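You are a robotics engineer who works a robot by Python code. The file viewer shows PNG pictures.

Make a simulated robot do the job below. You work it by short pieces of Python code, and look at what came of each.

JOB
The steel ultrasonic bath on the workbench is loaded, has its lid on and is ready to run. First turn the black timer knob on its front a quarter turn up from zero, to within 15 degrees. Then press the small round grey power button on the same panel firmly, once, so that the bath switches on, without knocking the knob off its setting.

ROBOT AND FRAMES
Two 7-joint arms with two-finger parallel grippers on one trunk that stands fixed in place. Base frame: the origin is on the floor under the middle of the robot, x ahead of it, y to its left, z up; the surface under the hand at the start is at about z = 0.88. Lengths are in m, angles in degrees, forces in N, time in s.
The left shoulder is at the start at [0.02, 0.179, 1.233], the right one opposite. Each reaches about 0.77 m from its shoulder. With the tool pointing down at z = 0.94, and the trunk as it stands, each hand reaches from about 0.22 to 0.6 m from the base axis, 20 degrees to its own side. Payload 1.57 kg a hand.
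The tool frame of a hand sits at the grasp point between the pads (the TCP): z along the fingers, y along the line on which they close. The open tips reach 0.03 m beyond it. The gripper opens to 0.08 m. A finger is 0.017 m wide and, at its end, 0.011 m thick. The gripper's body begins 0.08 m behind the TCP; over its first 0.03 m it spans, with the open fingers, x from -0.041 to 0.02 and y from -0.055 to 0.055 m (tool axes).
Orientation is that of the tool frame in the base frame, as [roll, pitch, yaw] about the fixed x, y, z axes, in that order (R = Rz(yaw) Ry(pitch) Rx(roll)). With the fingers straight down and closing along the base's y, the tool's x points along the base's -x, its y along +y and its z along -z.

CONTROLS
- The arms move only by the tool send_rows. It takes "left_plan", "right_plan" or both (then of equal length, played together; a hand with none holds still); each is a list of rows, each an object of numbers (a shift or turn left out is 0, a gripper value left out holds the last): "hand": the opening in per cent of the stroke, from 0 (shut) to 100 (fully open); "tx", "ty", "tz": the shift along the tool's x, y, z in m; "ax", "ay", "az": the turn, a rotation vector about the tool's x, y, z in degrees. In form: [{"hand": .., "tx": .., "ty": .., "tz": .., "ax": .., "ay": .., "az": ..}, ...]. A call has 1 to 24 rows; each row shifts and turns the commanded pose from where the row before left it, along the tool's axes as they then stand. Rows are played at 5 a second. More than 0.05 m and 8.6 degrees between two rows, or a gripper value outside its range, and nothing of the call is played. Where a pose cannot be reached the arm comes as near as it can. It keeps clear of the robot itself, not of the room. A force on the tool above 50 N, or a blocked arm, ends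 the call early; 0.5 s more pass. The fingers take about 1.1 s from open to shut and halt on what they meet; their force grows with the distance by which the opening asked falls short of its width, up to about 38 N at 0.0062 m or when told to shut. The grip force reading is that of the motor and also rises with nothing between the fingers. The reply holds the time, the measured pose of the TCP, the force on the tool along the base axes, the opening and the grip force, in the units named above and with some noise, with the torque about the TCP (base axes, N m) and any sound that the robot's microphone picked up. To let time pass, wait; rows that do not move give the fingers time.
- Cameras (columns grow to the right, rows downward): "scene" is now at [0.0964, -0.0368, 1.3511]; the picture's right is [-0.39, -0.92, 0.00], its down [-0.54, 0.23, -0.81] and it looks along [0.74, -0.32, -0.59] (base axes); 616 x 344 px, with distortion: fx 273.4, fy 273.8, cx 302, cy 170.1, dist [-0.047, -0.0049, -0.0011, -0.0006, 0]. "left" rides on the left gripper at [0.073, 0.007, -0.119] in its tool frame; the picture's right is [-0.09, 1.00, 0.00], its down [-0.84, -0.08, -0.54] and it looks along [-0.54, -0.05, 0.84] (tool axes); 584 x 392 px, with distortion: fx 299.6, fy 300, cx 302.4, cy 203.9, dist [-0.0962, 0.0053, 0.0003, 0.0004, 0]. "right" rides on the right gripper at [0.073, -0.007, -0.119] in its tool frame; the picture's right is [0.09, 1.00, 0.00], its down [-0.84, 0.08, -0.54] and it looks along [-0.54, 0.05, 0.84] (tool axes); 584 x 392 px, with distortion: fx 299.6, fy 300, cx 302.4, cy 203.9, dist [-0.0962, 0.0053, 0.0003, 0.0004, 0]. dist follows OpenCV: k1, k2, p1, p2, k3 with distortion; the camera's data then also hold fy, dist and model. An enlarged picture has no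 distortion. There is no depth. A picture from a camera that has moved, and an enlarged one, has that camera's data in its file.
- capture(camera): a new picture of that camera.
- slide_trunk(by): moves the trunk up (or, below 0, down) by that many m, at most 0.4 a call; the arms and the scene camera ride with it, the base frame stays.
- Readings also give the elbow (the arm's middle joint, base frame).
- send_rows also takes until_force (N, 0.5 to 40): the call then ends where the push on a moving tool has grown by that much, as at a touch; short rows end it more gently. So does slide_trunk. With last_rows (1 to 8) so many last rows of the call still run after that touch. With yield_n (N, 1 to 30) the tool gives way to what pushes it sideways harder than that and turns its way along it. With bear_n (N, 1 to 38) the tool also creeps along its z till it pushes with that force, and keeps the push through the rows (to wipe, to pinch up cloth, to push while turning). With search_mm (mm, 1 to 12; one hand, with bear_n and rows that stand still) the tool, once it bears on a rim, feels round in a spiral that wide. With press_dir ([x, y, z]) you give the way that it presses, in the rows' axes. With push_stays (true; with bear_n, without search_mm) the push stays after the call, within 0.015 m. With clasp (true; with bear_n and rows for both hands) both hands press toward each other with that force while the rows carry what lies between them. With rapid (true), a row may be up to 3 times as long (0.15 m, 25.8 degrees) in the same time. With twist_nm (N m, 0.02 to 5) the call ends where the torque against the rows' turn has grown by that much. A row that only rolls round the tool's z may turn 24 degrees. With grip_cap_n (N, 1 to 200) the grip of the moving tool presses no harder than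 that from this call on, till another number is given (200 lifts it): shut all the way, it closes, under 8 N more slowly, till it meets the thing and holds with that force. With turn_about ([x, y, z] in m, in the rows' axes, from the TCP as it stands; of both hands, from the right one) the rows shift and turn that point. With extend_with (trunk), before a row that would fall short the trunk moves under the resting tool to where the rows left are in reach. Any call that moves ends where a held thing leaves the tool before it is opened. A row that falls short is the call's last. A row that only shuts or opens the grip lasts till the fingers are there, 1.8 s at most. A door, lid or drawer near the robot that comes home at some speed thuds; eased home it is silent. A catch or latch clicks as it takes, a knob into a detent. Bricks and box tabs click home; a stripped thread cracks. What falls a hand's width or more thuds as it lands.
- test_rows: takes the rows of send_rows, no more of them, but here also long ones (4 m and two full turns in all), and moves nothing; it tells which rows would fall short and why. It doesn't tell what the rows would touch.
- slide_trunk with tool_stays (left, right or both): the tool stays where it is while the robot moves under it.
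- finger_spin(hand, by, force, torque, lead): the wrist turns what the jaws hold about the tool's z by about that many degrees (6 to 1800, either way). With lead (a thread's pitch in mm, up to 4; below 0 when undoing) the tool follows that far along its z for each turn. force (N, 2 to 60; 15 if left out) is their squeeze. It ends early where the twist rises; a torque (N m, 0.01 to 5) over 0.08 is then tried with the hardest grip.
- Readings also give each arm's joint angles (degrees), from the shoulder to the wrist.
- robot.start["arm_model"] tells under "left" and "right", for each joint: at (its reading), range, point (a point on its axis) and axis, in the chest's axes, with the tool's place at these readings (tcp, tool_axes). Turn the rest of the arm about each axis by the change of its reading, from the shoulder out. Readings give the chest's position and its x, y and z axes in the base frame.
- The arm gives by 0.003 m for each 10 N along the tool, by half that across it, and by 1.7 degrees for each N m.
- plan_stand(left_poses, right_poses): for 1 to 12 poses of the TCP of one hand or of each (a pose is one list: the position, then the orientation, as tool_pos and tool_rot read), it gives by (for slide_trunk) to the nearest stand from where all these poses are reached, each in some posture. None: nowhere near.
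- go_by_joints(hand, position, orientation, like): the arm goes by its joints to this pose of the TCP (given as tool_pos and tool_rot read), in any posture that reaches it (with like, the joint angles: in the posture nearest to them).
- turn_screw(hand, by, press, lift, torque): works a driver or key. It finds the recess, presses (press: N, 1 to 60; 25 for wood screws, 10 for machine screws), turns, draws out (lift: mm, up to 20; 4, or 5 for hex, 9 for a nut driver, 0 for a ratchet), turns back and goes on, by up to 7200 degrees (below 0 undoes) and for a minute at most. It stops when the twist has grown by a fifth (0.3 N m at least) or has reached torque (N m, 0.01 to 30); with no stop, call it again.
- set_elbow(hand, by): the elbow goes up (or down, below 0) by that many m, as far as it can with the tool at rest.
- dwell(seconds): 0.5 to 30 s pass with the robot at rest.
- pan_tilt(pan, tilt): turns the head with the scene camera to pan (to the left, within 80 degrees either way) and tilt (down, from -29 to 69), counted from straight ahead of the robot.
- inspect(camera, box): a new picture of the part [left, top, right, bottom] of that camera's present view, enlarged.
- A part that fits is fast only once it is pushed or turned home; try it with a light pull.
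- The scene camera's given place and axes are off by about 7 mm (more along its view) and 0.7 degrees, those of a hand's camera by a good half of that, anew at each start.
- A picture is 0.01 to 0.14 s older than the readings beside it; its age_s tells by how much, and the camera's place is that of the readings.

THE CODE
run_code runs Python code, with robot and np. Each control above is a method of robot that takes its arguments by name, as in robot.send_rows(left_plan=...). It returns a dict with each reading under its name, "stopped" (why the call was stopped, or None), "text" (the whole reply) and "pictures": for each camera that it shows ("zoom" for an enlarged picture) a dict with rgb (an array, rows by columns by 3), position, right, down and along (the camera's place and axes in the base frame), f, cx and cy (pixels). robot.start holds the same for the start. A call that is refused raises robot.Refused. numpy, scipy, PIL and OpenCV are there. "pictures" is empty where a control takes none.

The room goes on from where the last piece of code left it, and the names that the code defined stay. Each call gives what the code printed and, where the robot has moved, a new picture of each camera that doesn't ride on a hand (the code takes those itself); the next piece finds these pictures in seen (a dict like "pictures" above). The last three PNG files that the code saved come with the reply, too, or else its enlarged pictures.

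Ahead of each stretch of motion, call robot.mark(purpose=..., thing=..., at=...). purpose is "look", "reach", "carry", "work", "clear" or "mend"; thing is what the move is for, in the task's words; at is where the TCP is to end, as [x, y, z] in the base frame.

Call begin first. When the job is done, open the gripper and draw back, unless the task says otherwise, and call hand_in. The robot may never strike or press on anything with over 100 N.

Request:
begin()

```text
The code runs in /workdir/runs/start0.
time: 0.0
left_tool_pos: [0.4008, 0.0232, 1.1246]
left_tool_rot: [-179.9, 0.0, -180.0]
left_wrist_force: [0.5, 0.1, -0.3]
left_wrist_torque: [0.01, 0.05, 0.01]
left_grip_width: 0.0799
left_grasp_force: 0.1
left_joint angles: [92.6, 21.4, -73.4, 93.9, 93.7, -107.3, 73.6]
left_elbow: [0.2992, 0.2581, 1.2498]
right_tool_pos: [0.3959, -0.3897, 1.0785]
right_tool_rot: [180.0, 0.1, -179.9]
right_wrist_force: [0.0, 0.4, 0.0]
right_wrist_torque: [0.03, 0.0, -0.02]
right_grip_width: 0.0804
right_grasp_force: 0.0
right_joint angles: [-35.6, 121.0, 23.4, 90.7, 115.5, -74.8, 12.9]
right_elbow: [0.1322, -0.4255, 1.3451]
trunk travel left (down, up): [-0.286, 0.284]
chest position: [-0.0003, 0.0004, 1.2314]
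chest axes: [[1.0, 0.0002, 0.0], [-0.0002, 1.0, 0.0], [0.0, 0.0, 1.0]]
head pan, tilt: [-23.1, 36.2]
at 0 s; pictures: scene
```

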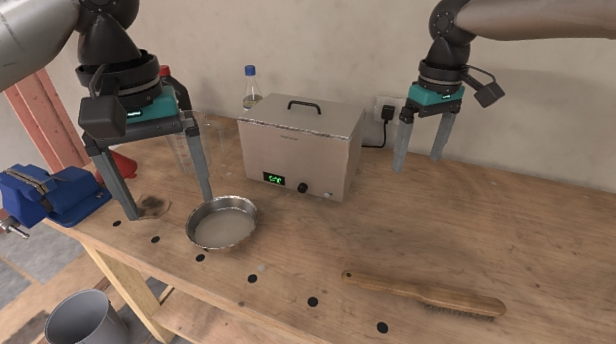

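```python
from PIL import Image
import cv2, json
print(robot.start.keys())
def save(p,name,s=1):
    im=Image.fromarray(p['rgb'])
    if s!=1: im=im.resize((int(im.width*s),int(im.height*s)),Image.LANCZOS)
    im.save(name)
def meta(p): return {k:v for k,v in p.items() if k!='rgb'}
r=robot.inspect(camera='scene',box=[225,85,385,215]); z1=r['pictures']['zoom']; save(z1,'z1.png'); print(meta(z1), z1['rgb'].shape)
r=robot.inspect(camera='scene',box=[255,160,355,210]); z2=r['pictures']['zoom']; save(z2,'z2.png'); print(meta(z2), z2['rgb'].shape)
sc=robot.start['pictures']['scene']; print(meta(sc))
print(robot.start['arm_model'])
```

```text
dict_keys(['stopped', 'text', 'time', 'left_tool_pos', 'left_tool_rot', 'left_wrist_force', 'left_wrist_torque', 'left_grip_width', 'left_grasp_force', 'left_joint angles', 'left_elbow', 'right_tool_pos', 'right_tool_rot', 'right_wrist_force', 'right_wrist_torque', 'right_grip_width', 'right_grasp_force', 'right_joint angles', 'right_elbow', 'trunk travel left (down, up)', 'chest position', 'chest axes', 'head pan, tilt', 'pictures', 'arm_model'])
{'position': array([ 0.0964, -0.0368,  1.3511]), 'right': array([-0.3925, -0.9197,  0.    ]), 'down': array([-0.5432,  0.2319, -0.8069]), 'along': array([ 0.7422, -0.3167, -0.5907]), 'f': 723.8, 'cx': 299.6, 'cy': 226.8, 'age_s': 0.03} (346, 616, 3)
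{'position': array([ 0.0964, -0.0368,  1.3511]), 'right': array([-0.3925, -0.9197,  0.    ]), 'down': array([-0.5432,  0.2319, -0.8069]), 'along': array([ 0.7422, -0.3167, -0.5907]), 'f': 1680.4, 'cx': 289.3, 'cy': 81.3, 'age_s': 0.03} (346, 616, 3)
{'position': array([ 0.0964, -0.0368,  1.3511]), 'right': array([-0.3925, -0.9197,  0.    ]), 'down': array([-0.5432,  0.2319, -0.8069]), 'along': array([ 0.7422, -0.3167, -0.5907]), 'f': 273.4, 'cx': 302.0, 'cy': 170.1, 'fy': 273.8, 'dist': array([-0.047 , -0.0049, -0.0011, -0.0006,  0.    ]), 'model': 'radial', 'age_s': 0.03}
{'left': {'at': [92.57, 21.36, -73.44, 93.9, 93.73, -107.26, 73.56], 'range': [[-66.0, 170.0], [-23.0, 147.0], [-147.0, 147.0], [2.0, 144.0], [-164.0, 164.0], [-115.0, 115.0], [-172.0, 172.0]], 'point': [[0.02, 0.1132, 0.0], [0.02, 0.1792, 0.0], [0.1013, 0.211, 0.0037], [0.3004, 0.26, 0.0207], [0.3508, 0.1898, 0.048], [0.4005, 0.0225, 0.1023], [0.4005, 0.0225, 0.0473]], 'axis': [[0.0, -1.0, 0.0], [-0.0449, 0.0, 0.999], [-0.9304, -0.3642, -0.0418], [0.1468, -0.2655, -0.9529], [-0.2719, 0.9154, -0.2969], [-0.9586, -0.2848, 0.0], [0.0, 0.0002, 1.0]], 'slides': [False, False, False, False, False, False, False], 'tcp': [0.4005, 0.0225, -0.1077], 'tool_axes': [[-1.0, -0.0018, 0.0], [-0.0018, 1.0, -0.0002], [0.0, -0.0002, -1.0]]}, 'right': {'at': [-35.59, 120.97, 23.44, 90.73, 115.46, -74.8, 12.94], 'range': [[-66.0, 170.0], [-23.0, 147.0], [-147.0, 147.0], [2.0, 144.0], [-164.0, 164.0], [-115.0, 115.0], [-172.0, 172.0]], 'point': [[0.02, -0.1132, 0.0], [0.02, -0.1792, 0.0], [0.0462, -0.2541, 0.0366], [0.1339, -0.4231, 0.1146], [0.2237, -0.4288, 0.1038], [0.3956, -0.3894, 0.0559], [0.3956, -0.3894, 0.0009]], 'axis': [[0.0, -1.0, 0.0], [-0.8132, 0.0, 0.582], [0.2994, -0.8575, 0.4184], [0.1343, 0.4721, 0.8713],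 [0.9407, 0.2156, -0.2619], [0.2234, -0.9747, 0.0003], [0.0004, -0.0002, -1.0]], 'slides': [False, False, False, False, False, False, False], 'tcp': [0.3957, -0.3894, -0.1541], 'tool_axes': [[-1.0, 0.0005, -0.0004], [0.0005, 1.0, -0.0002], [0.0004, -0.0002, -1.0]]}}
at 0 s; pictures: z1.png, z2.png
```

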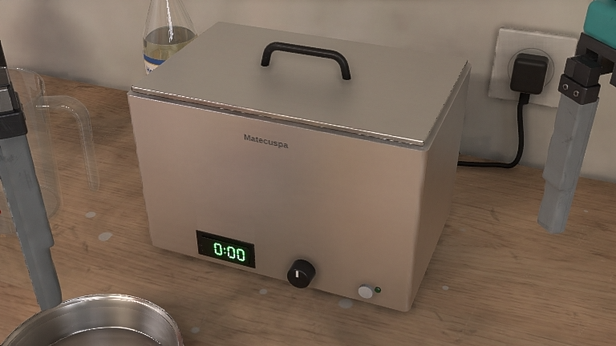

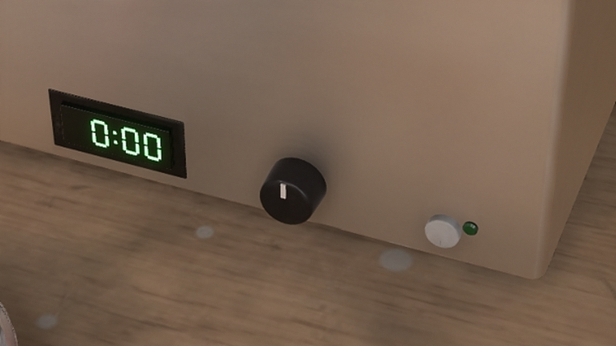

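```python
L0=robot.capture(camera='left')['pictures']['left']; R0=robot.capture(camera='right')['pictures']['right']
save(L0,'L0.png',2);save(R0,'R0.png',2);save(sc,'sc.png',2);print(meta(L0),meta(R0))
```

```text
{'position': array([0.3273, 0.0306, 1.2436]), 'right': array([ 0.0894,  0.996 , -0.0017]), 'down': array([ 0.837 , -0.0742,  0.542 ]), 'along': array([ 0.5397, -0.0499, -0.8403]), 'f': 299.6, 'cx': 302.4, 'cy': 203.9, 'fy': 300.0, 'dist': array([-0.0962,  0.0053,  0.0003,  0.0004,  0.    ]), 'model': 'radial', 'age_s': 0.027} {'position': array([ 0.3222, -0.3971,  1.1991]), 'right': array([-0.0913,  0.9958,  0.    ]), 'down': array([0.8373, 0.0768, 0.5414]), 'along': array([ 0.5391,  0.0495, -0.8408]), 'f': 299.6, 'cx': 302.4, 'cy': 203.9, 'fy': 300.0, 'dist': array([-0.0962,  0.0053,  0.0003,  0.0004,  0.    ]), 'model': 'radial', 'age_s': 0.029}
at 0 s; pictures: L0.png, R0.png, sc.png
```

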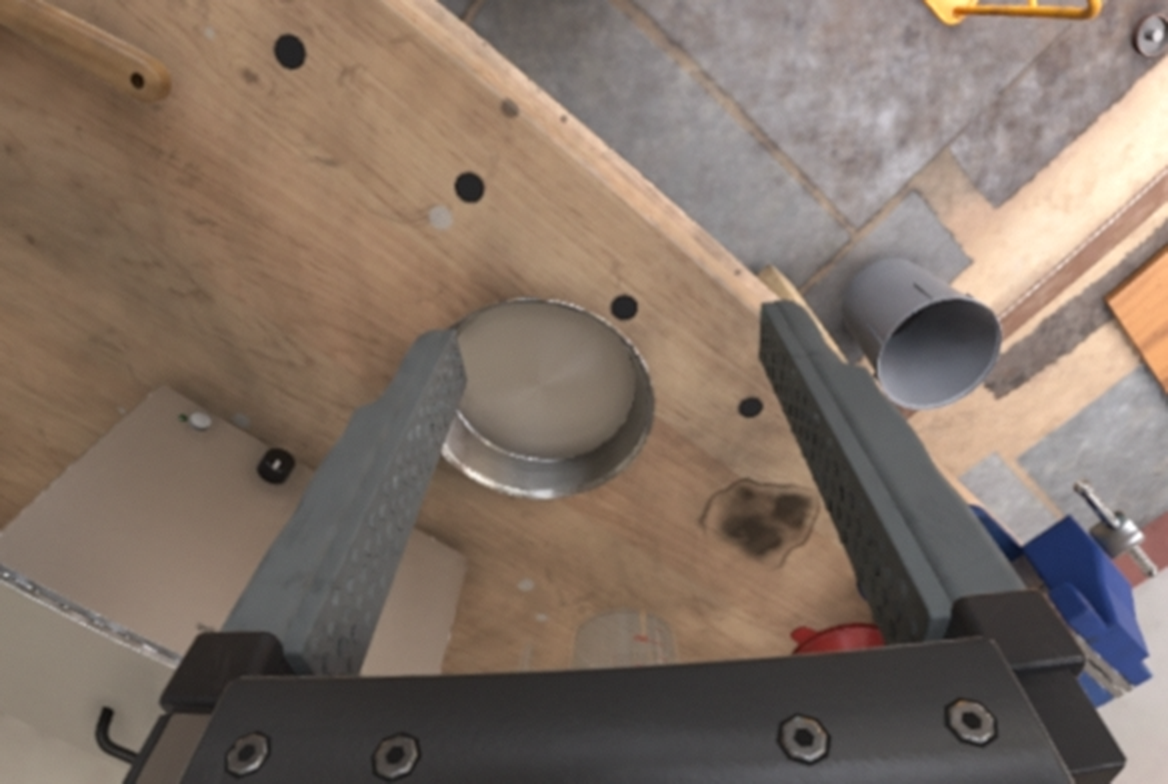

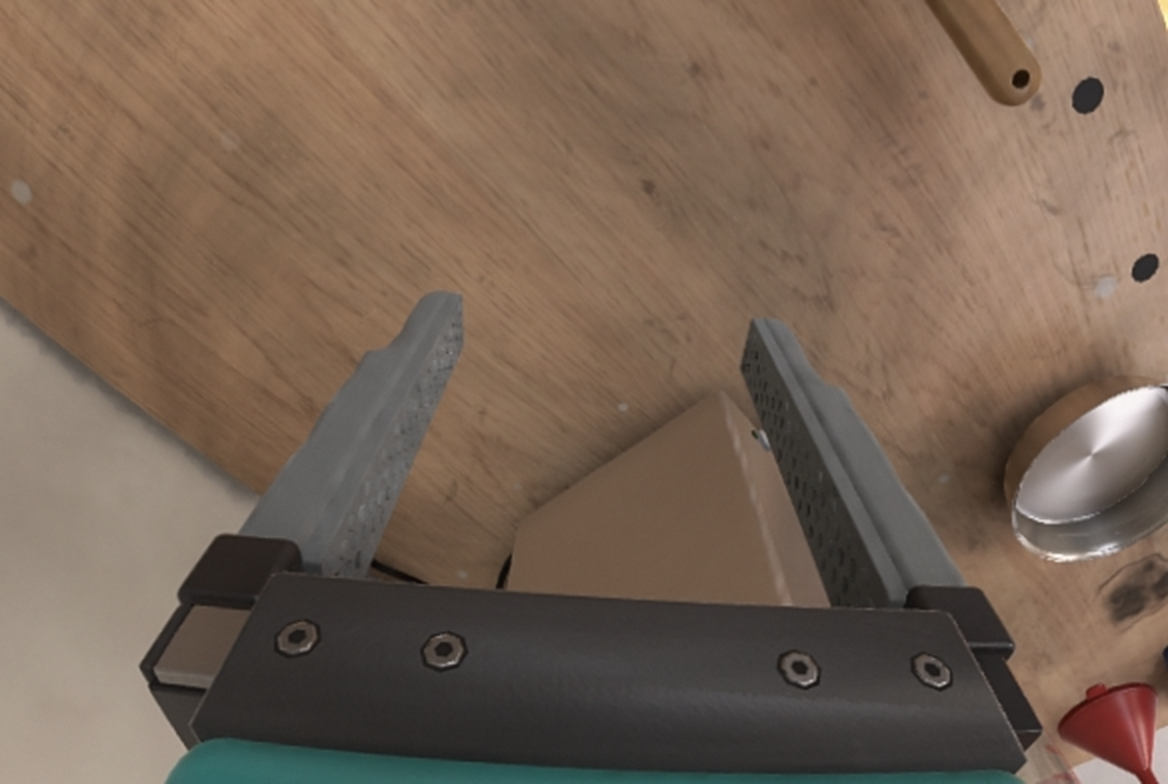

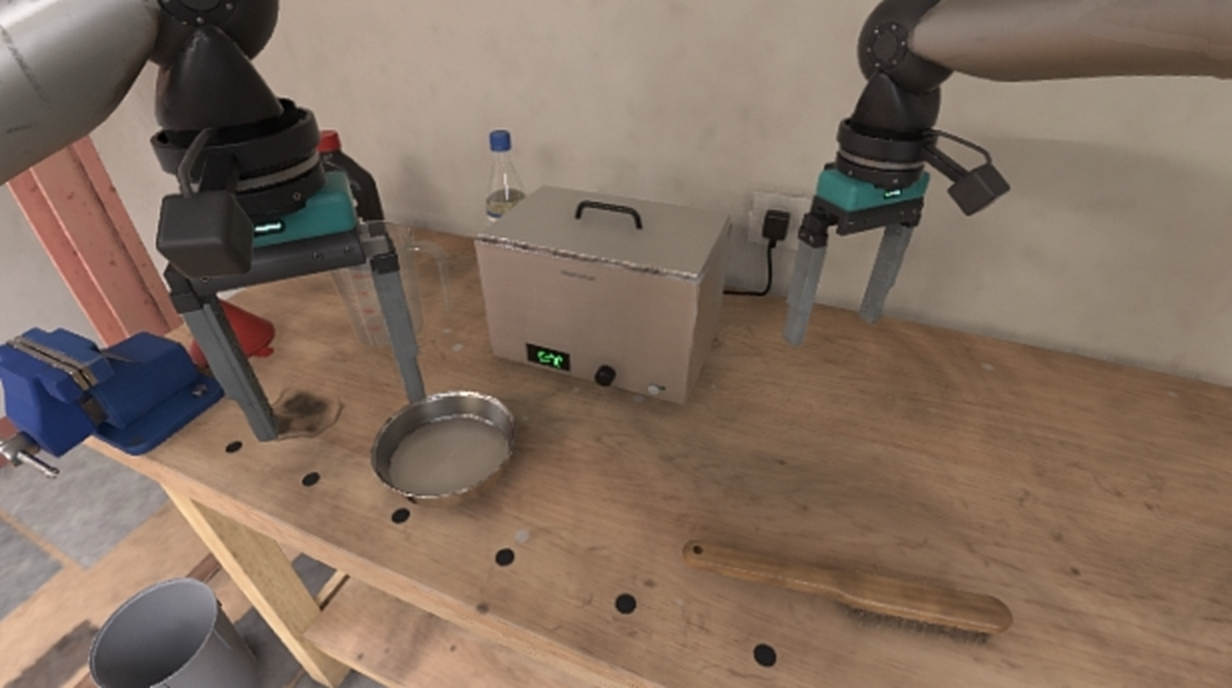

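```python
zl=robot.inspect(camera='left',box=[60,180,170,254])['pictures']['zoom']; save(zl,'zl.png',2); print(meta(zl),zl['rgb'].shape)
zr=robot.inspect(camera='right',box=[320,180,420,250])['pictures']['zoom']; save(zr,'zr.png',2); print(meta(zr),zr['rgb'].shape)
save(z2,'z2.png',2)
```

```text
{'position': array([0.3273, 0.0306, 1.2436]), 'right': array([ 0.0894,  0.996 , -0.0017]), 'down': array([ 0.837 , -0.0742,  0.542 ]), 'along': array([ 0.5397, -0.0499, -0.8403]), 'f': 1380.4, 'cx': 1206.2, 'cy': 130.9, 'age_s': 0.027} (391, 584, 3)
{'position': array([ 0.3222, -0.3971,  1.1991]), 'right': array([-0.0913,  0.9958,  0.    ]), 'down': array([0.8373, 0.0768, 0.5414]), 'along': array([ 0.5391,  0.0495, -0.8408]), 'f': 1650.1, 'cx': -86.1, 'cy': 133.5, 'age_s': 0.029} (391, 584, 3)
at 0 s; pictures: zl.png, zr.png, z2.png
```

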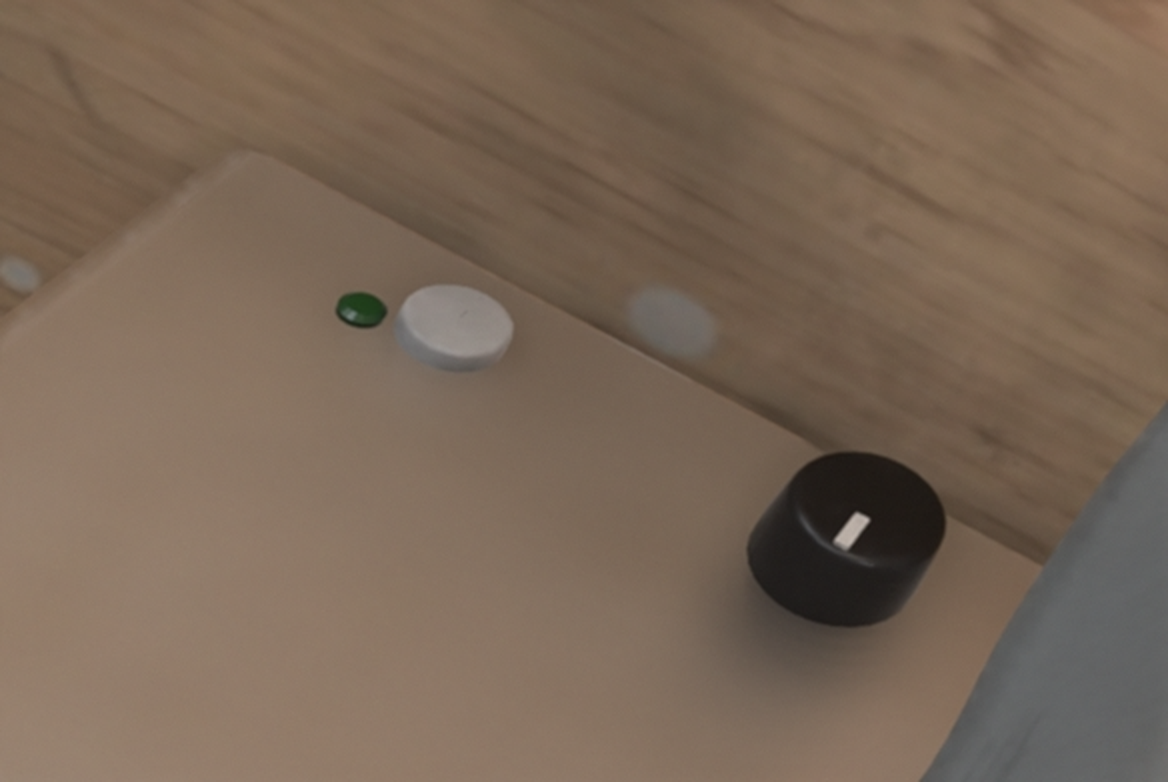

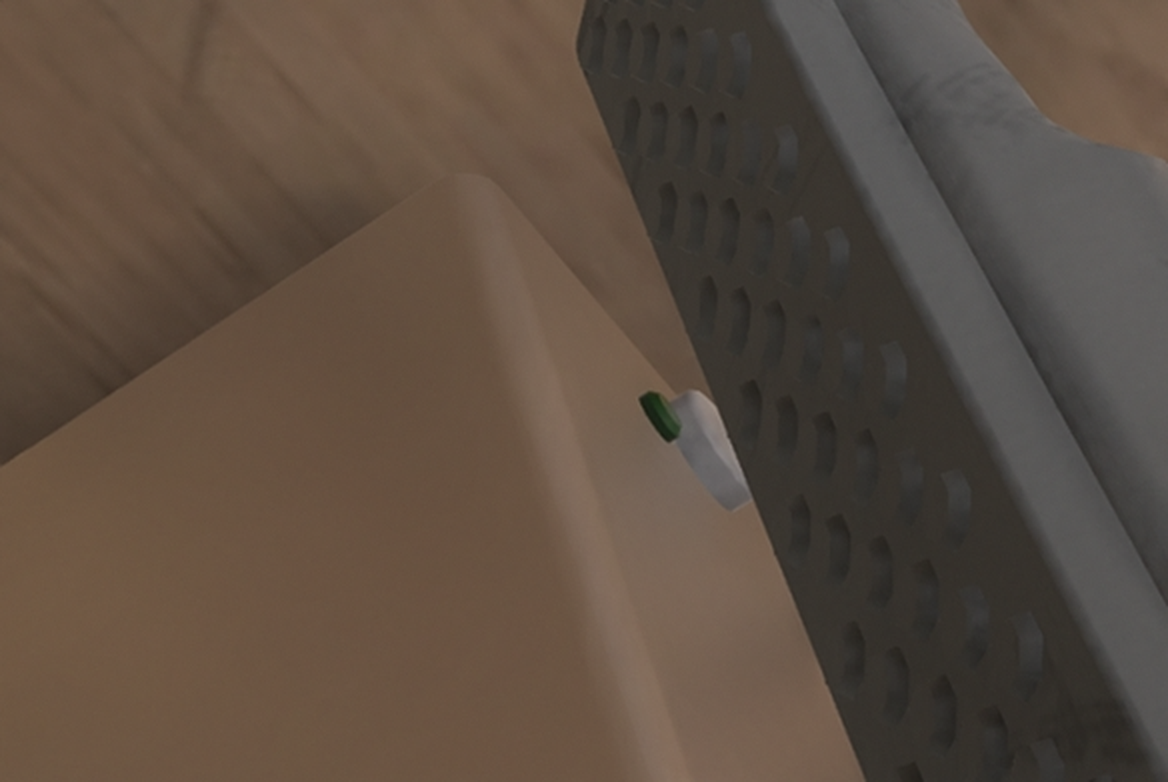

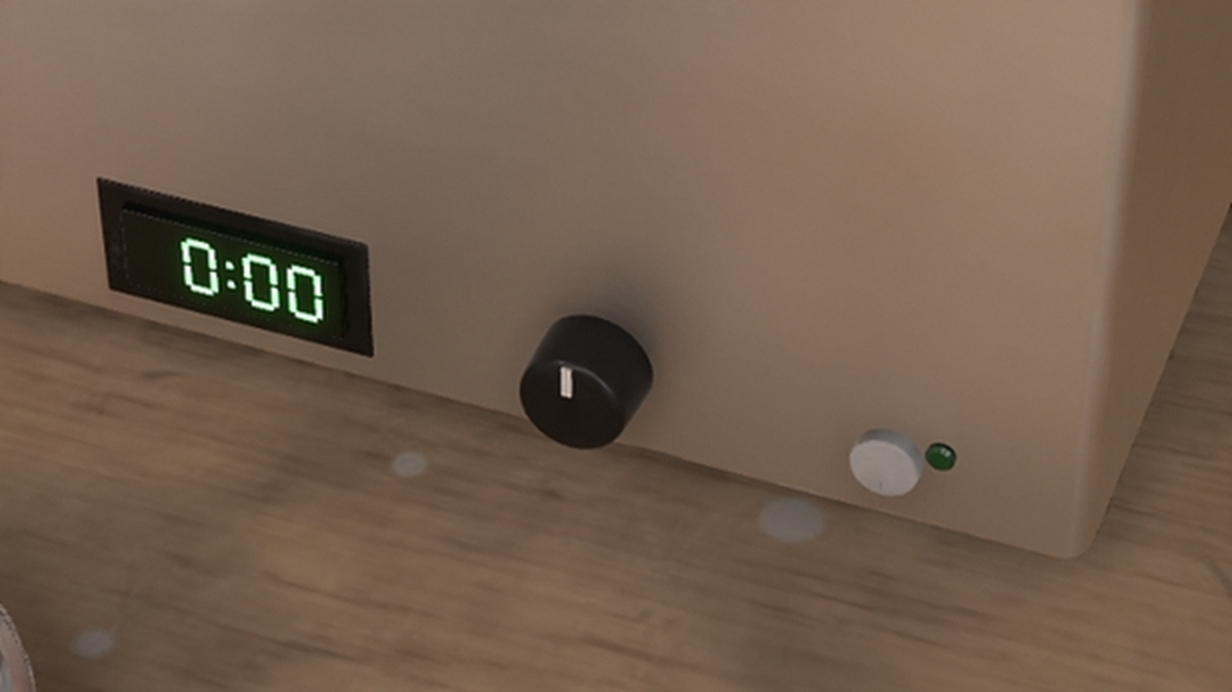

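```python
from scipy.spatial.transform import Rotation as Rot
def ray(p,u,v,s=1):
    u=(u+0.5)/s-0.5; v=(v+0.5)/s-0.5
    if 'dist' in p:
        K=np.array([[p['f'],0,p['cx']],[0,p['fy'],p['cy']],[0,0,1]])
        x,y=cv2.undistortPoints(np.array([[[u,v]]],float),K,np.array(p['dist']))[0,0]
    else: x=(u-p['cx'])/p['f']; y=(v-p['cy'])/p['f']
    d=p['right']*x+p['down']*y+p['along']
    return np.array(p['position']),d/np.linalg.norm(d)
def proj(p,X,s=1):
    d=np.array(X)-p['position']; c=np.array([d@p['right'],d@p['down'],d@p['along']])
    if 'dist' in p:
        K=np.array([[p['f'],0,p['cx']],[0,p['fy'],p['cy']],[0,0,1]])
        uv=cv2.projectPoints(c[None],np.zeros(3),np.zeros(3),K,np.array(p['dist']))[0][0,0]
    else: uv=np.array([p['f']*c[0]/c[2]+p['cx'],p['f']*c[1]/c[2]+p['cy']])
    return (uv+0.5)*s-0.5
def tri(*rs):
    A=sum(np.eye(3)-np.outer(d,d) for o,d in rs); b=sum((np.eye(3)-np.outer(d,d))@o for o,d in rs)
    X=np.linalg.solve(A,b)
    return X.round(4),[round(float(np.linalg.norm(np.cross(X-o,d))),4) for o,d in rs]
def onz(r,z):
    o,d=r; return (o+d*(z-o[2])/d[2]).round(4)
print('led',tri(ray(z2,941,457,2),ray(zl,361,309,2),ray(zr,662,415,2)))
print('led lr',tri(ray(zl,361,309,2),ray(zr,662,415,2)))
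print('btn',tri(ray(z2,884,467,2),ray(zl,456,322,2)))
print('knob',tri(ray(z2,572,403,2),ray(zl,867,508,2)))
print('mark',tri(ray(z2,566,381,2),ray(zl,852,531,2)))
print('corner',tri(ray(z2,1075,557,2),ray(zl,246,151,2),ray(zr,472,173,2)))
print('spot',tri(ray(z2,791,520,2),ray(zl,672,322,2)))
print('hole',tri(ray(sc,625,603,2),ray(L0,290,51,2),ray(R0,1088,95,2)))
print('hole',tri(ray(sc,505,557,2),ray(L0,469,187,2),ray(R0,1145,267,2)))
print('hole lr',tri(ray(L0,290,51,2),ray(R0,1088,95,2)),tri(ray(L0,469,187,2),ray(R0,1145,267,2)))
print('brush hole',tri(ray(sc,697,550,2),ray(L0,137,80,2),ray(R0,1021,78,2)))
for z in (0.88,0.89):
  print('edge L',onz(ray(zl,270,158,2),z),onz(ray(zl,1040,566,2),z),onz(ray(L0,464,556,2),z))
  print('edge S',onz(ray(z2,1050,553,2),z),onz(ray(z2,2,281,2),z),onz(ray(z1,155,246),z))
  print('side R',onz(ray(zr,440,185,2),z),onz(ray(zr,2,464,2),z),onz(ray(R0,520,522,2),z))
print('bowl',[onz(ray(sc,u,v,2),0.92) for u,v in [(372,455),(516,420),(440,498),(460,393),(495,470)]])
print('bowl',[onz(ray(L0,u,v,2),0.92) for u,v in [(530,298),(654,400),(545,497),(445,455)]])
print('brush',[onz(ray(sc,u,v,2),0.90) for u,v in [(685,550),(1010,612)]])
```

```text
led (array([ 0.5211, -0.2907,  0.9135]), [0.0072, 0.0051, 0.0045])
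led lr (array([ 0.522 , -0.2882,  0.908 ]), [0.0021, 0.0021])
btn (array([ 0.5368, -0.2895,  0.9005]), [0.0051, 0.0051])
knob (array([ 0.5726, -0.2366,  0.9068]), [0.0053, 0.0053])
mark (array([ 0.5714, -0.2349,  0.9141]), [0.0052, 0.0052])
corner (array([ 0.5035, -0.3119,  0.895 ]), [0.0071, 0.0053, 0.0041])
spot (array([ 0.556 , -0.2791,  0.8737]), [0.0053, 0.0053])
hole (array([ 0.315 , -0.1478,  0.8794]), [0.005, 0.0047, 0.0014])
hole (array([ 0.4001, -0.0621,  0.8789]), [0.0055, 0.0043, 0.003])
hole lr (array([ 0.3134, -0.1451,  0.8749]), [0.0003, 0.0003]) (array([ 0.399 , -0.059 ,  0.8738]), [0.0006, 0.0006])
brush hole (array([ 0.3149, -0.2159,  0.9205]), [0.0047, 0.0044, 0.0009])
edge L [ 0.5129 -0.3164  0.88  ] [ 0.6011 -0.2274  0.88  ] [ 0.7021 -0.1272  0.88  ]
edge S [ 0.5261 -0.325   0.88  ] [ 0.698  -0.1514  0.88  ] [ 0.7169 -0.1344  0.88  ]
side R [ 0.5094 -0.3104  0.88  ] [ 0.5527 -0.3551  0.88  ] [ 0.6301 -0.431   0.88  ]
edge L [ 0.5078 -0.3068  0.89  ] [ 0.5936 -0.2203  0.89  ] [ 0.6918 -0.1229  0.89  ]
edge S [ 0.517  -0.3189  0.89  ] [ 0.6853 -0.149   0.89  ] [ 0.7037 -0.1323  0.89  ]
side R [ 0.5036 -0.3131  0.89  ] [ 0.5455 -0.3564  0.89  ] [ 0.6204 -0.43    0.89  ]
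bowl [array([0.5473, 0.0355, 0.92  ]), array([ 0.5391, -0.1183,  0.92  ]), array([ 0.4643, -0.0213,  0.92  ]), array([ 0.6088, -0.0694,  0.92  ]), array([ 0.4779, -0.079 ,  0.92  ])]
bowl [array([ 0.4559, -0.0252,  0.92  ]), array([0.5316, 0.0429, 0.92  ]), array([ 0.6062, -0.0382,  0.92  ]), array([ 0.5632, -0.101 ,  0.92  ])]
brush [array([ 0.3335, -0.2188,  0.9   ]), array([ 0.1649, -0.4438,  0.9   ])]
at 0 s; pictures: none, as the robot has not moved
```

```python
zh=robot.inspect(camera='scene',box=[370,20,530,180])['pictures']['zoom']; save(zh,'zh.png',2)
zh2=robot.inspect(camera='scene',box=[385,125,455,178])['pictures']['zoom']; save(zh2,'zh2.png',2)
zh3=robot.inspect(camera='scene',box=[100,150,270,255])['pictures']['zoom']; save(zh3,'zh3.png',2)
```

```text
at 0 s; pictures: zh.png, zh2.png, zh3.png
```

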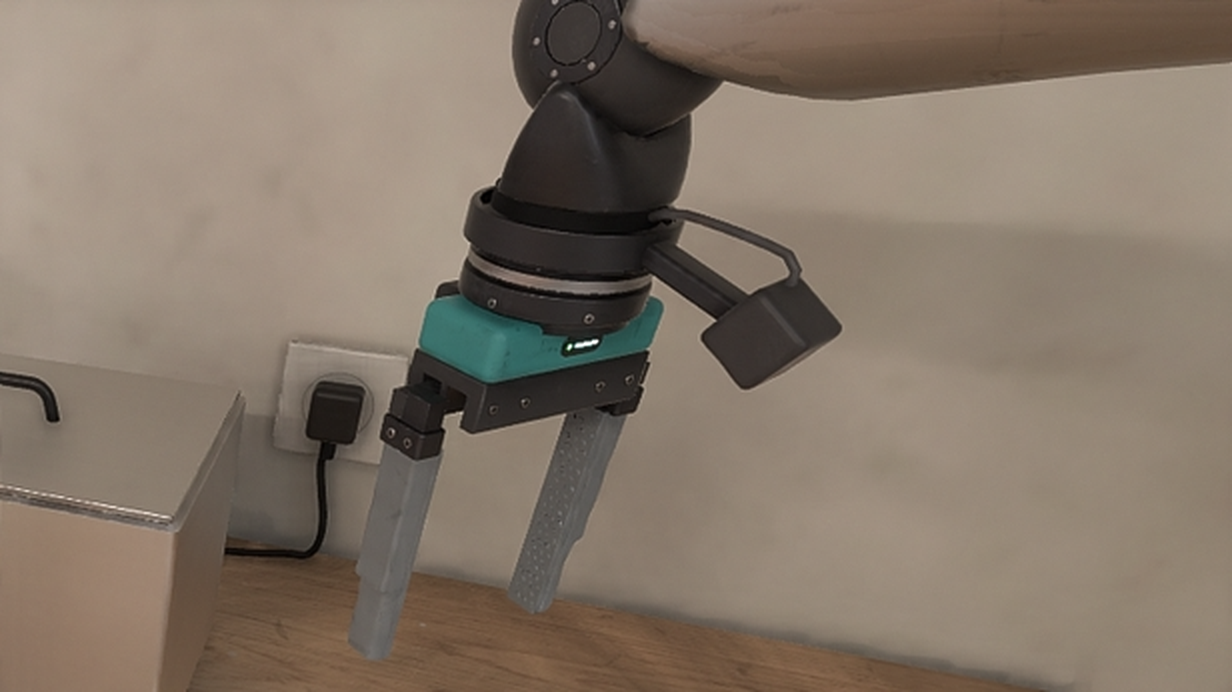

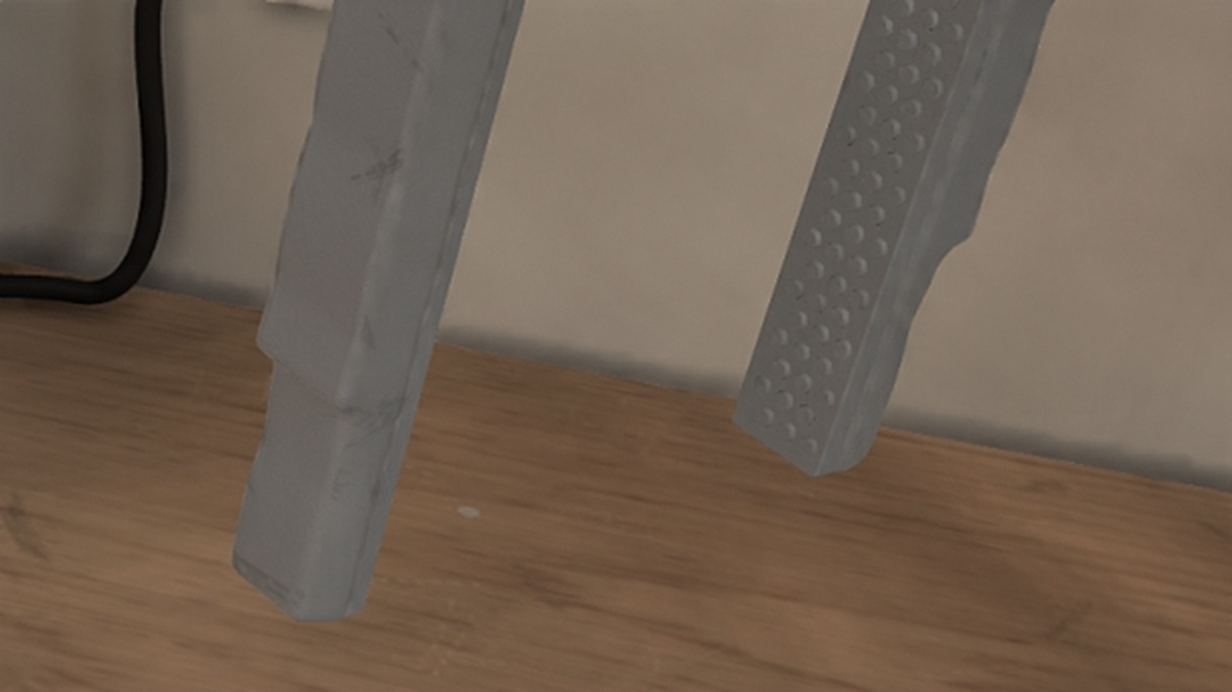

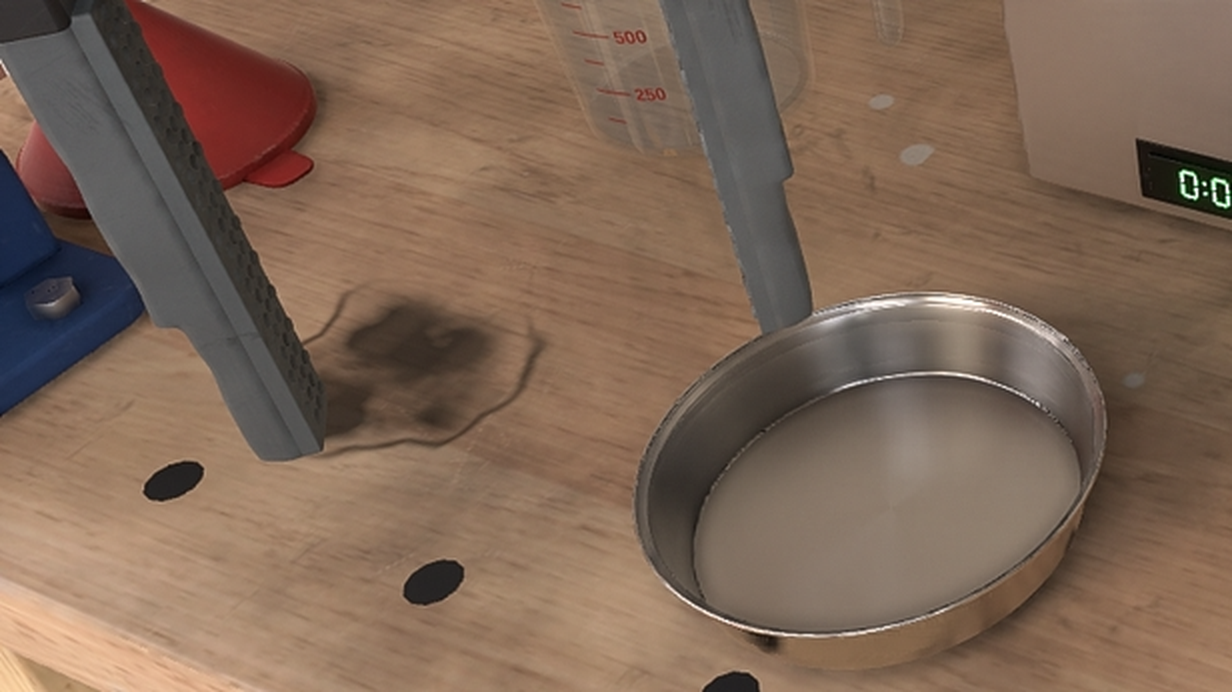

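```python
from scipy.optimize import least_squares
S0=robot.start
def Rm(rpy): return Rot.from_euler('xyz',rpy,degrees=True).as_matrix()
def pose(r,h): return np.array(r[h+'_tool_pos']),Rm(r[h+'_tool_rot'])
def corr(p,e):
    C=np.array([p['right'],p['down'],p['along']]).T
    C2=C@Rot.from_rotvec(e[3:]).as_matrix()
    q=dict(p); q['position']=p['position']+C@e[:3]; q['right'],q['down'],q['along']=C2.T
    return q
obs={
'led':[('s',z2,941,457),('l',zl,361,309),('r',zr,662,415)],
'btn':[('s',z2,884,467),('l',zl,456,322)],
'knob':[('s',z2,570,403),('l',zl,867,508)],
'mark':[('s',z2,566,381),('l',zl,852,531)],
'corner':[('s',z2,1080,555),('l',zl,240,152),('r',zr,472,173)],
'T_spot':[('s',z2,791,520),('l',zl,672,322)],
'T_spot2':[('s',zh2,468,512),('l',zl,18,273),('r',R0,623,407)],
'T_h1':[('s',sc,625,603),('l',L0,290,51),('r',R0,1088,95)],
'T_h2':[('s',sc,505,557),('l',L0,469,187),('r',R0,1145,267)],
'T_h3':[('s',sc,401,516),('l',L0,624,307)],
'T_h4':[('s',zh3,433,582),('l',L0,750,407)],
'brush':[('s',sc,697,550),('l',L0,137,80),('r',R0,1021,78)],
}
del obs['T_spot2'][0]
pl,Rl=pose(S0,'left'); pr,Rr=pose(S0,'right')
fixed=[('s',zh2,817,476,pr+Rr@[0.0085,-0.04,0.03]),('s',zh2,733,420,pr+Rr@[-0.0085,-0.04,0.03]),('s',zh2,362,610,pr+Rr@[0.0085,0.04,0.03]),
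('s',zh3,323,452,pl+Rl@[0.0085,0.04,0.03]),
('l',L0,763,304,pl+Rl@[0.0085,0.04,0.03]),('l',L0,759,354,pl+Rl@[-0.0085,0.04,0.03]),('l',L0,457,329,pl+Rl@[0.0085,-0.04,0.03]),('l',L0,467,380,pl+Rl@[-0.0085,-0.04,0.03]),
('r',R0,753,318,pr+Rr@[0.0085,0.04,0.03]),('r',R0,741,368,pr+Rr@[-0.0085,0.04,0.03]),('r',R0,461,294,pr+Rr@[0.0085,-0.04,0.03]),('r',R0,464,343,pr+Rr@[-0.0085,-0.04,0.03])]
for c,p,u,v,X in fixed: print(c,(u,v),proj(p,X,2).round(0))
def ba(obs,fixed,wf=0.001):
    names=list(obs); ci={'s':0,'l':1,'r':2}
    X0=np.concatenate([tri(*[ray(p,u,v,2) for c,p,u,v in obs[n]])[0] for n in names])
    def res(x):
        E=x[:18].reshape(3,6); zt=x[18]; X=x[19:].reshape(-1,3); out=[]
        for n,P in zip(names,X):
            for c,p,u,v in obs[n]:
                out+=list((proj(corr(p,E[ci[c]]),P,2)-[u,v])/(2*p['f'])/(0.002 if ('dist' in p or n=='corner') else 0.001))
            if n.startswith('T_'): out.append((P[2]-zt)/0.0005)
        for c,p,u,v,P in fixed:
            out+=list((proj(corr(p,E[ci[c]]),P,2)-[u,v])/(2*p['f'])*np.linalg.norm(P-p['position'])/wf)
        for i,k in enumerate([1,.55,.55]):
            out+=list(E[i,:3]/(k*np.array([.004,.004,.007])))+list(E[i,3:]/(k*np.radians(.5)))
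        return np.array(out)
    s=least_squares(res,np.r_[np.zeros(18),0.88,X0],x_scale=0.001)
    return dict(zip('slr',s.x[:18].reshape(3,6))),s.x[18],dict(zip(names,s.x[19:].reshape(-1,3))),s
for fx in ([],fixed):
    E,zt,P,s=ba(obs,fx)
    print('cost',s.cost,zt); 
    for k in E: print(k,(E[k][:3]*1000).round(1),np.degrees(E[k][3:]).round(2))
    for k in P: print(k,P[k].round(4))
```

```text
s (817, 476) [752. 554.]
s (733, 420) [668. 494.]
s (362, 610) [314. 685.]
s (323, 452) [316. 488.]
l (763, 304) [749. 300.]
l (759, 354) [747. 357.]
l (457, 329) [455. 325.]
l (467, 380) [468. 379.]
r (753, 318) [755. 324.]
r (741, 368) [742. 377.]
r (461, 294) [463. 299.]
r (464, 343) [465. 355.]
cost 5.782290349855395 0.8777255519585492
s [-1.7  6.2  3.2] [-0.38 -0.44  0.03]
l [-0.4 -0.5  1.3] [0.09 0.02 0.07]
r [-0.5  1.8 -4.8] [-0.07  0.01  0.1 ]
led [ 0.5224 -0.2873  0.9085]
btn [ 0.5287 -0.2789  0.9038]
knob [ 0.5627 -0.2264  0.9109]
mark [ 0.5621 -0.2253  0.9174]
corner [ 0.5045 -0.309   0.89  ]
T_spot [ 0.5473 -0.2684  0.8777]
T_spot2 [ 0.5291 -0.367   0.8777]
T_h1 [ 0.3133 -0.1433  0.8777]
T_h2 [ 0.3985 -0.0578  0.8778]
T_h3 [0.4836 0.0281 0.8777]
T_h4 [0.569  0.1141 0.8777]
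brush [ 0.3134 -0.2112  0.9181]
cost 13.048633014735026 0.8771694730038379
s [-1.1  6.2  6.7] [-0.44 -0.46  0.15]
l [-1.8 -0.8  4.2] [0.03 0.01 0.13]
r [ 0.2  2.4 -1.7] [0.03 0.03 0.07]
led [ 0.5225 -0.2871  0.9078]
btn [ 0.529  -0.2791  0.9028]
knob [ 0.5629 -0.2269  0.91  ]
mark [ 0.5624 -0.2258  0.9164]
corner [ 0.5047 -0.3087  0.8894]
T_spot [ 0.5474 -0.2685  0.8771]
T_spot2 [ 0.5291 -0.3664  0.8772]
T_h1 [ 0.3147 -0.1437  0.8771]
T_h2 [ 0.3995 -0.0588  0.8772]
T_h3 [0.4844 0.0266 0.8772]
T_h4 [0.5698 0.1123 0.8772]
brush [ 0.3149 -0.2114  0.9172]
at 0 s; pictures: none, as the robot has not moved
```

```python
cs=lambda p:corr(p,E['s']); cl=lambda p:corr(p,E['l']); cr=lambda p:corr(p,E['r'])
z=0.889
for a,b in [(onz(ray(cl(zl),270,158,2),z),onz(ray(cl(zl),1040,566,2),z)),(onz(ray(cs(z2),1050,553,2),z),onz(ray(cs(z2),2,281,2),z)),(onz(ray(cr(zr),440,185,2),z),onz(ray(cr(zr),2,464,2),z))]:
    print(a,b,np.degrees(np.arctan2(*(b-a)[[1,0]])))
pts=[(cs(zh3),u,v) for u,v in [(634,505),(700,380),(810,313),(930,292),(1060,333),(1108,425),(1050,545),(930,615),(810,638),(690,603)]]+[(cl(L0),u,v) for u,v in [(530,298),(654,400),(545,497),(620,335),(470,478)]]+[(cr(R0),u,v) for u,v in [(1065,561),(1012,520),(1150,385),(1060,430)]]
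def rb(x): return [np.linalg.norm((lambda o,d:o+d*(x[2]-o[2])/d[2])(*ray(p,u,v,2))[:2]-x[:2])-x[3] for p,u,v in pts]
sb=least_squares(rb,[.53,-.03,.92,.075]); bowl=sb.x; print('bowl',bowl,np.round(sb.fun,4))
yaw=np.radians(45.0); U=np.array([np.cos(yaw),np.sin(yaw),0]); N=np.array([np.sin(yaw),-np.cos(yaw),0]); Z=np.array([0,0,1.])
for k in ['knob','btn','led','corner']: print(k,P[k]@N,P[k]@U)
print('edge',onz(ray(cl(zl),1040,566,2),z)@N)
def onp(r,d0,n=None):
    n=N if n is None else n
    o,d=r; return o+d*(d0-o@n)/(d@n)
kd=P['knob']@N
print('knob r',[np.linalg.norm(onp(ray(cl(zl),u,v,2),kd)-P['knob']).round(4) for u,v in [(945,520),(860,451),(790,490),(875,566)]])
print('btn r',[np.linalg.norm(onp(ray(cl(zl),u,v,2),P['btn']@N)-P['btn']).round(4) for u,v in [(513,328),(450,284),(400,315),(460,358)]])
AM=S0['arm_model']
def fk(h,q,chest=np.array([0,0,1.2324])):
    m=AM[h]; R=np.eye(3); t=np.zeros(3); pts=[]
    for i in range(7):
        p=np.array(m['point'][i]); a=np.array(m['axis'][i]); a=a/np.linalg.norm(a)
        pts.append(R@p+t+chest)
        Ri=Rot.from_rotvec(a*np.radians(q[i]-m['at'][i])).as_matrix()
        t=t+R@(p-Ri@p); R=R@Ri
    return R@np.array(m['tcp'])+t+chest, R@np.array(m['tool_axes']).T, np.array(pts)
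def ik(h,p,R,q0,dz=0,w=1e-5,qref=None):
    lo,hi=np.array(AM[h]['range']).T; qref=q0 if qref is None else qref
    def f(q):
        a,B,_=fk(h,q,np.array([0,0,1.2324+dz])); return np.r_[a-p,0.2*Rot.from_matrix(B@R.T).as_rotvec(),w*(q-qref)]
    s=least_squares(f,np.clip(q0,lo+.1,hi-.1),bounds=(lo,hi),max_nfev=60)
    return s.x,np.linalg.norm(s.fun[:6]),np.min(np.minimum(s.x-lo,hi-s.x))
def toolR(th,phi,camtop):
    t=np.radians(th); z=N*np.cos(t)-Z*np.sin(t); x=(N*np.sin(t)+Z*np.cos(t))*(1 if camtop else -1)
    return Rot.from_rotvec(N*np.radians(phi)).as_matrix()@np.array([x,np.cross(z,x),z]).T
G=P['knob']+N*0.009
for h in ['left','right']:
  for top in (False,True):
    for dz in (0,):
      q=np.array(AM[h]['at']); print(h,'top',top,dz)
      if top: q[6]=-100
      for phi in (-45,0,45):
        R=toolR(40,phi,top); q,e,mg=ik(h,G-R[:,2]*0.025,R,q,dz); print('  ',phi,q.round(0),round(e,4),round(mg),fk(h,q)[2][3].round(2))
```

```text
[ 0.5067 -0.3053  0.889 ] [ 0.5919 -0.2198  0.889 ] 45.10069546664924
[ 0.5072 -0.3048  0.889 ] [ 0.6712 -0.1389  0.889 ] 45.32998113809098
[ 0.5067 -0.3116  0.889 ] [ 0.5491 -0.3555  0.889 ] -45.99577075442977
bowl [ 0.53037519 -0.03438232  0.91915148  0.07506555] [ 0.0004 -0.0003  0.0003  0.0002 -0.0007 -0.0002  0.0003 -0.0005  0.0007
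  0.0002 -0.0001  0.0002 -0.0007 -0.0012  0.0006  0.0007 -0.0007  0.0001
  0.0007]
knob 0.5584487888643253 0.23762511702929665
btn 0.5714294500356298 0.17672786053857276
led 0.5724940265152663 0.1664079499622944
corner 0.5751822240786773 0.1385969966720185
edge 0.5739585742891206
knob r [np.float64(0.0111), np.float64(0.011), np.float64(0.0107), np.float64(0.0109)]
btn r [np.float64(0.0072), np.float64(0.0073), np.float64(0.007), np.float64(0.007)]
left top False 0
   -45 [ 63. -17. -61.  12. 118. -42. -36.] 0.0147 6 [0.27 0.07 1.12]
   0 [ 60. -11. -72.  46.  41. -36.  16.] 0.0 12 [0.27 0.1  1.1 ]
   45 [ 60. -22. -94.  41.  -2. -50.  36.] 0.0 1 [0.24 0.04 1.1 ]
left top True 0
   -45 [  60.   -4.  -71.   45.   90.  -30. -172.] 0.0403 0 [0.27 0.13 1.09]
   0 [  65.  -10.  -84.   46.   48.  -32. -157.] 0.0 13 [0.28 0.1  1.12]
   45 [  65.  -23. -105.   41.    7.  -50. -138.] 0.0 0 [0.25 0.04 1.12]
right top False 0
   -45 [-66. 147.  37. 102.  59. -67.  92.] 0.154 0 [ 0.26 -0.32  1.31]
   0 [-66. 147.  32. 103.  48. -53. 133.] 0.0822 0 [ 0.26 -0.33  1.31]
   45 [-66. 147.  27. 104.  30. -45. 172.] 0.0742 0 [ 0.26 -0.33  1.31]
right top True 0
   -45 [-66. 147.  37. 102.  59. -67. -88.] 0.154 0 [ 0.26 -0.32  1.31]
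   0 [-66. 147.  32. 103.  48. -53. -48.] 0.0822 0 [ 0.26 -0.33  1.31]
   45 [-66. 147.  19. 109.   8. -48.  17.] 0.0589 0 [ 0.26 -0.33  1.31]
at 0 s; pictures: none, as the robot has not moved
```

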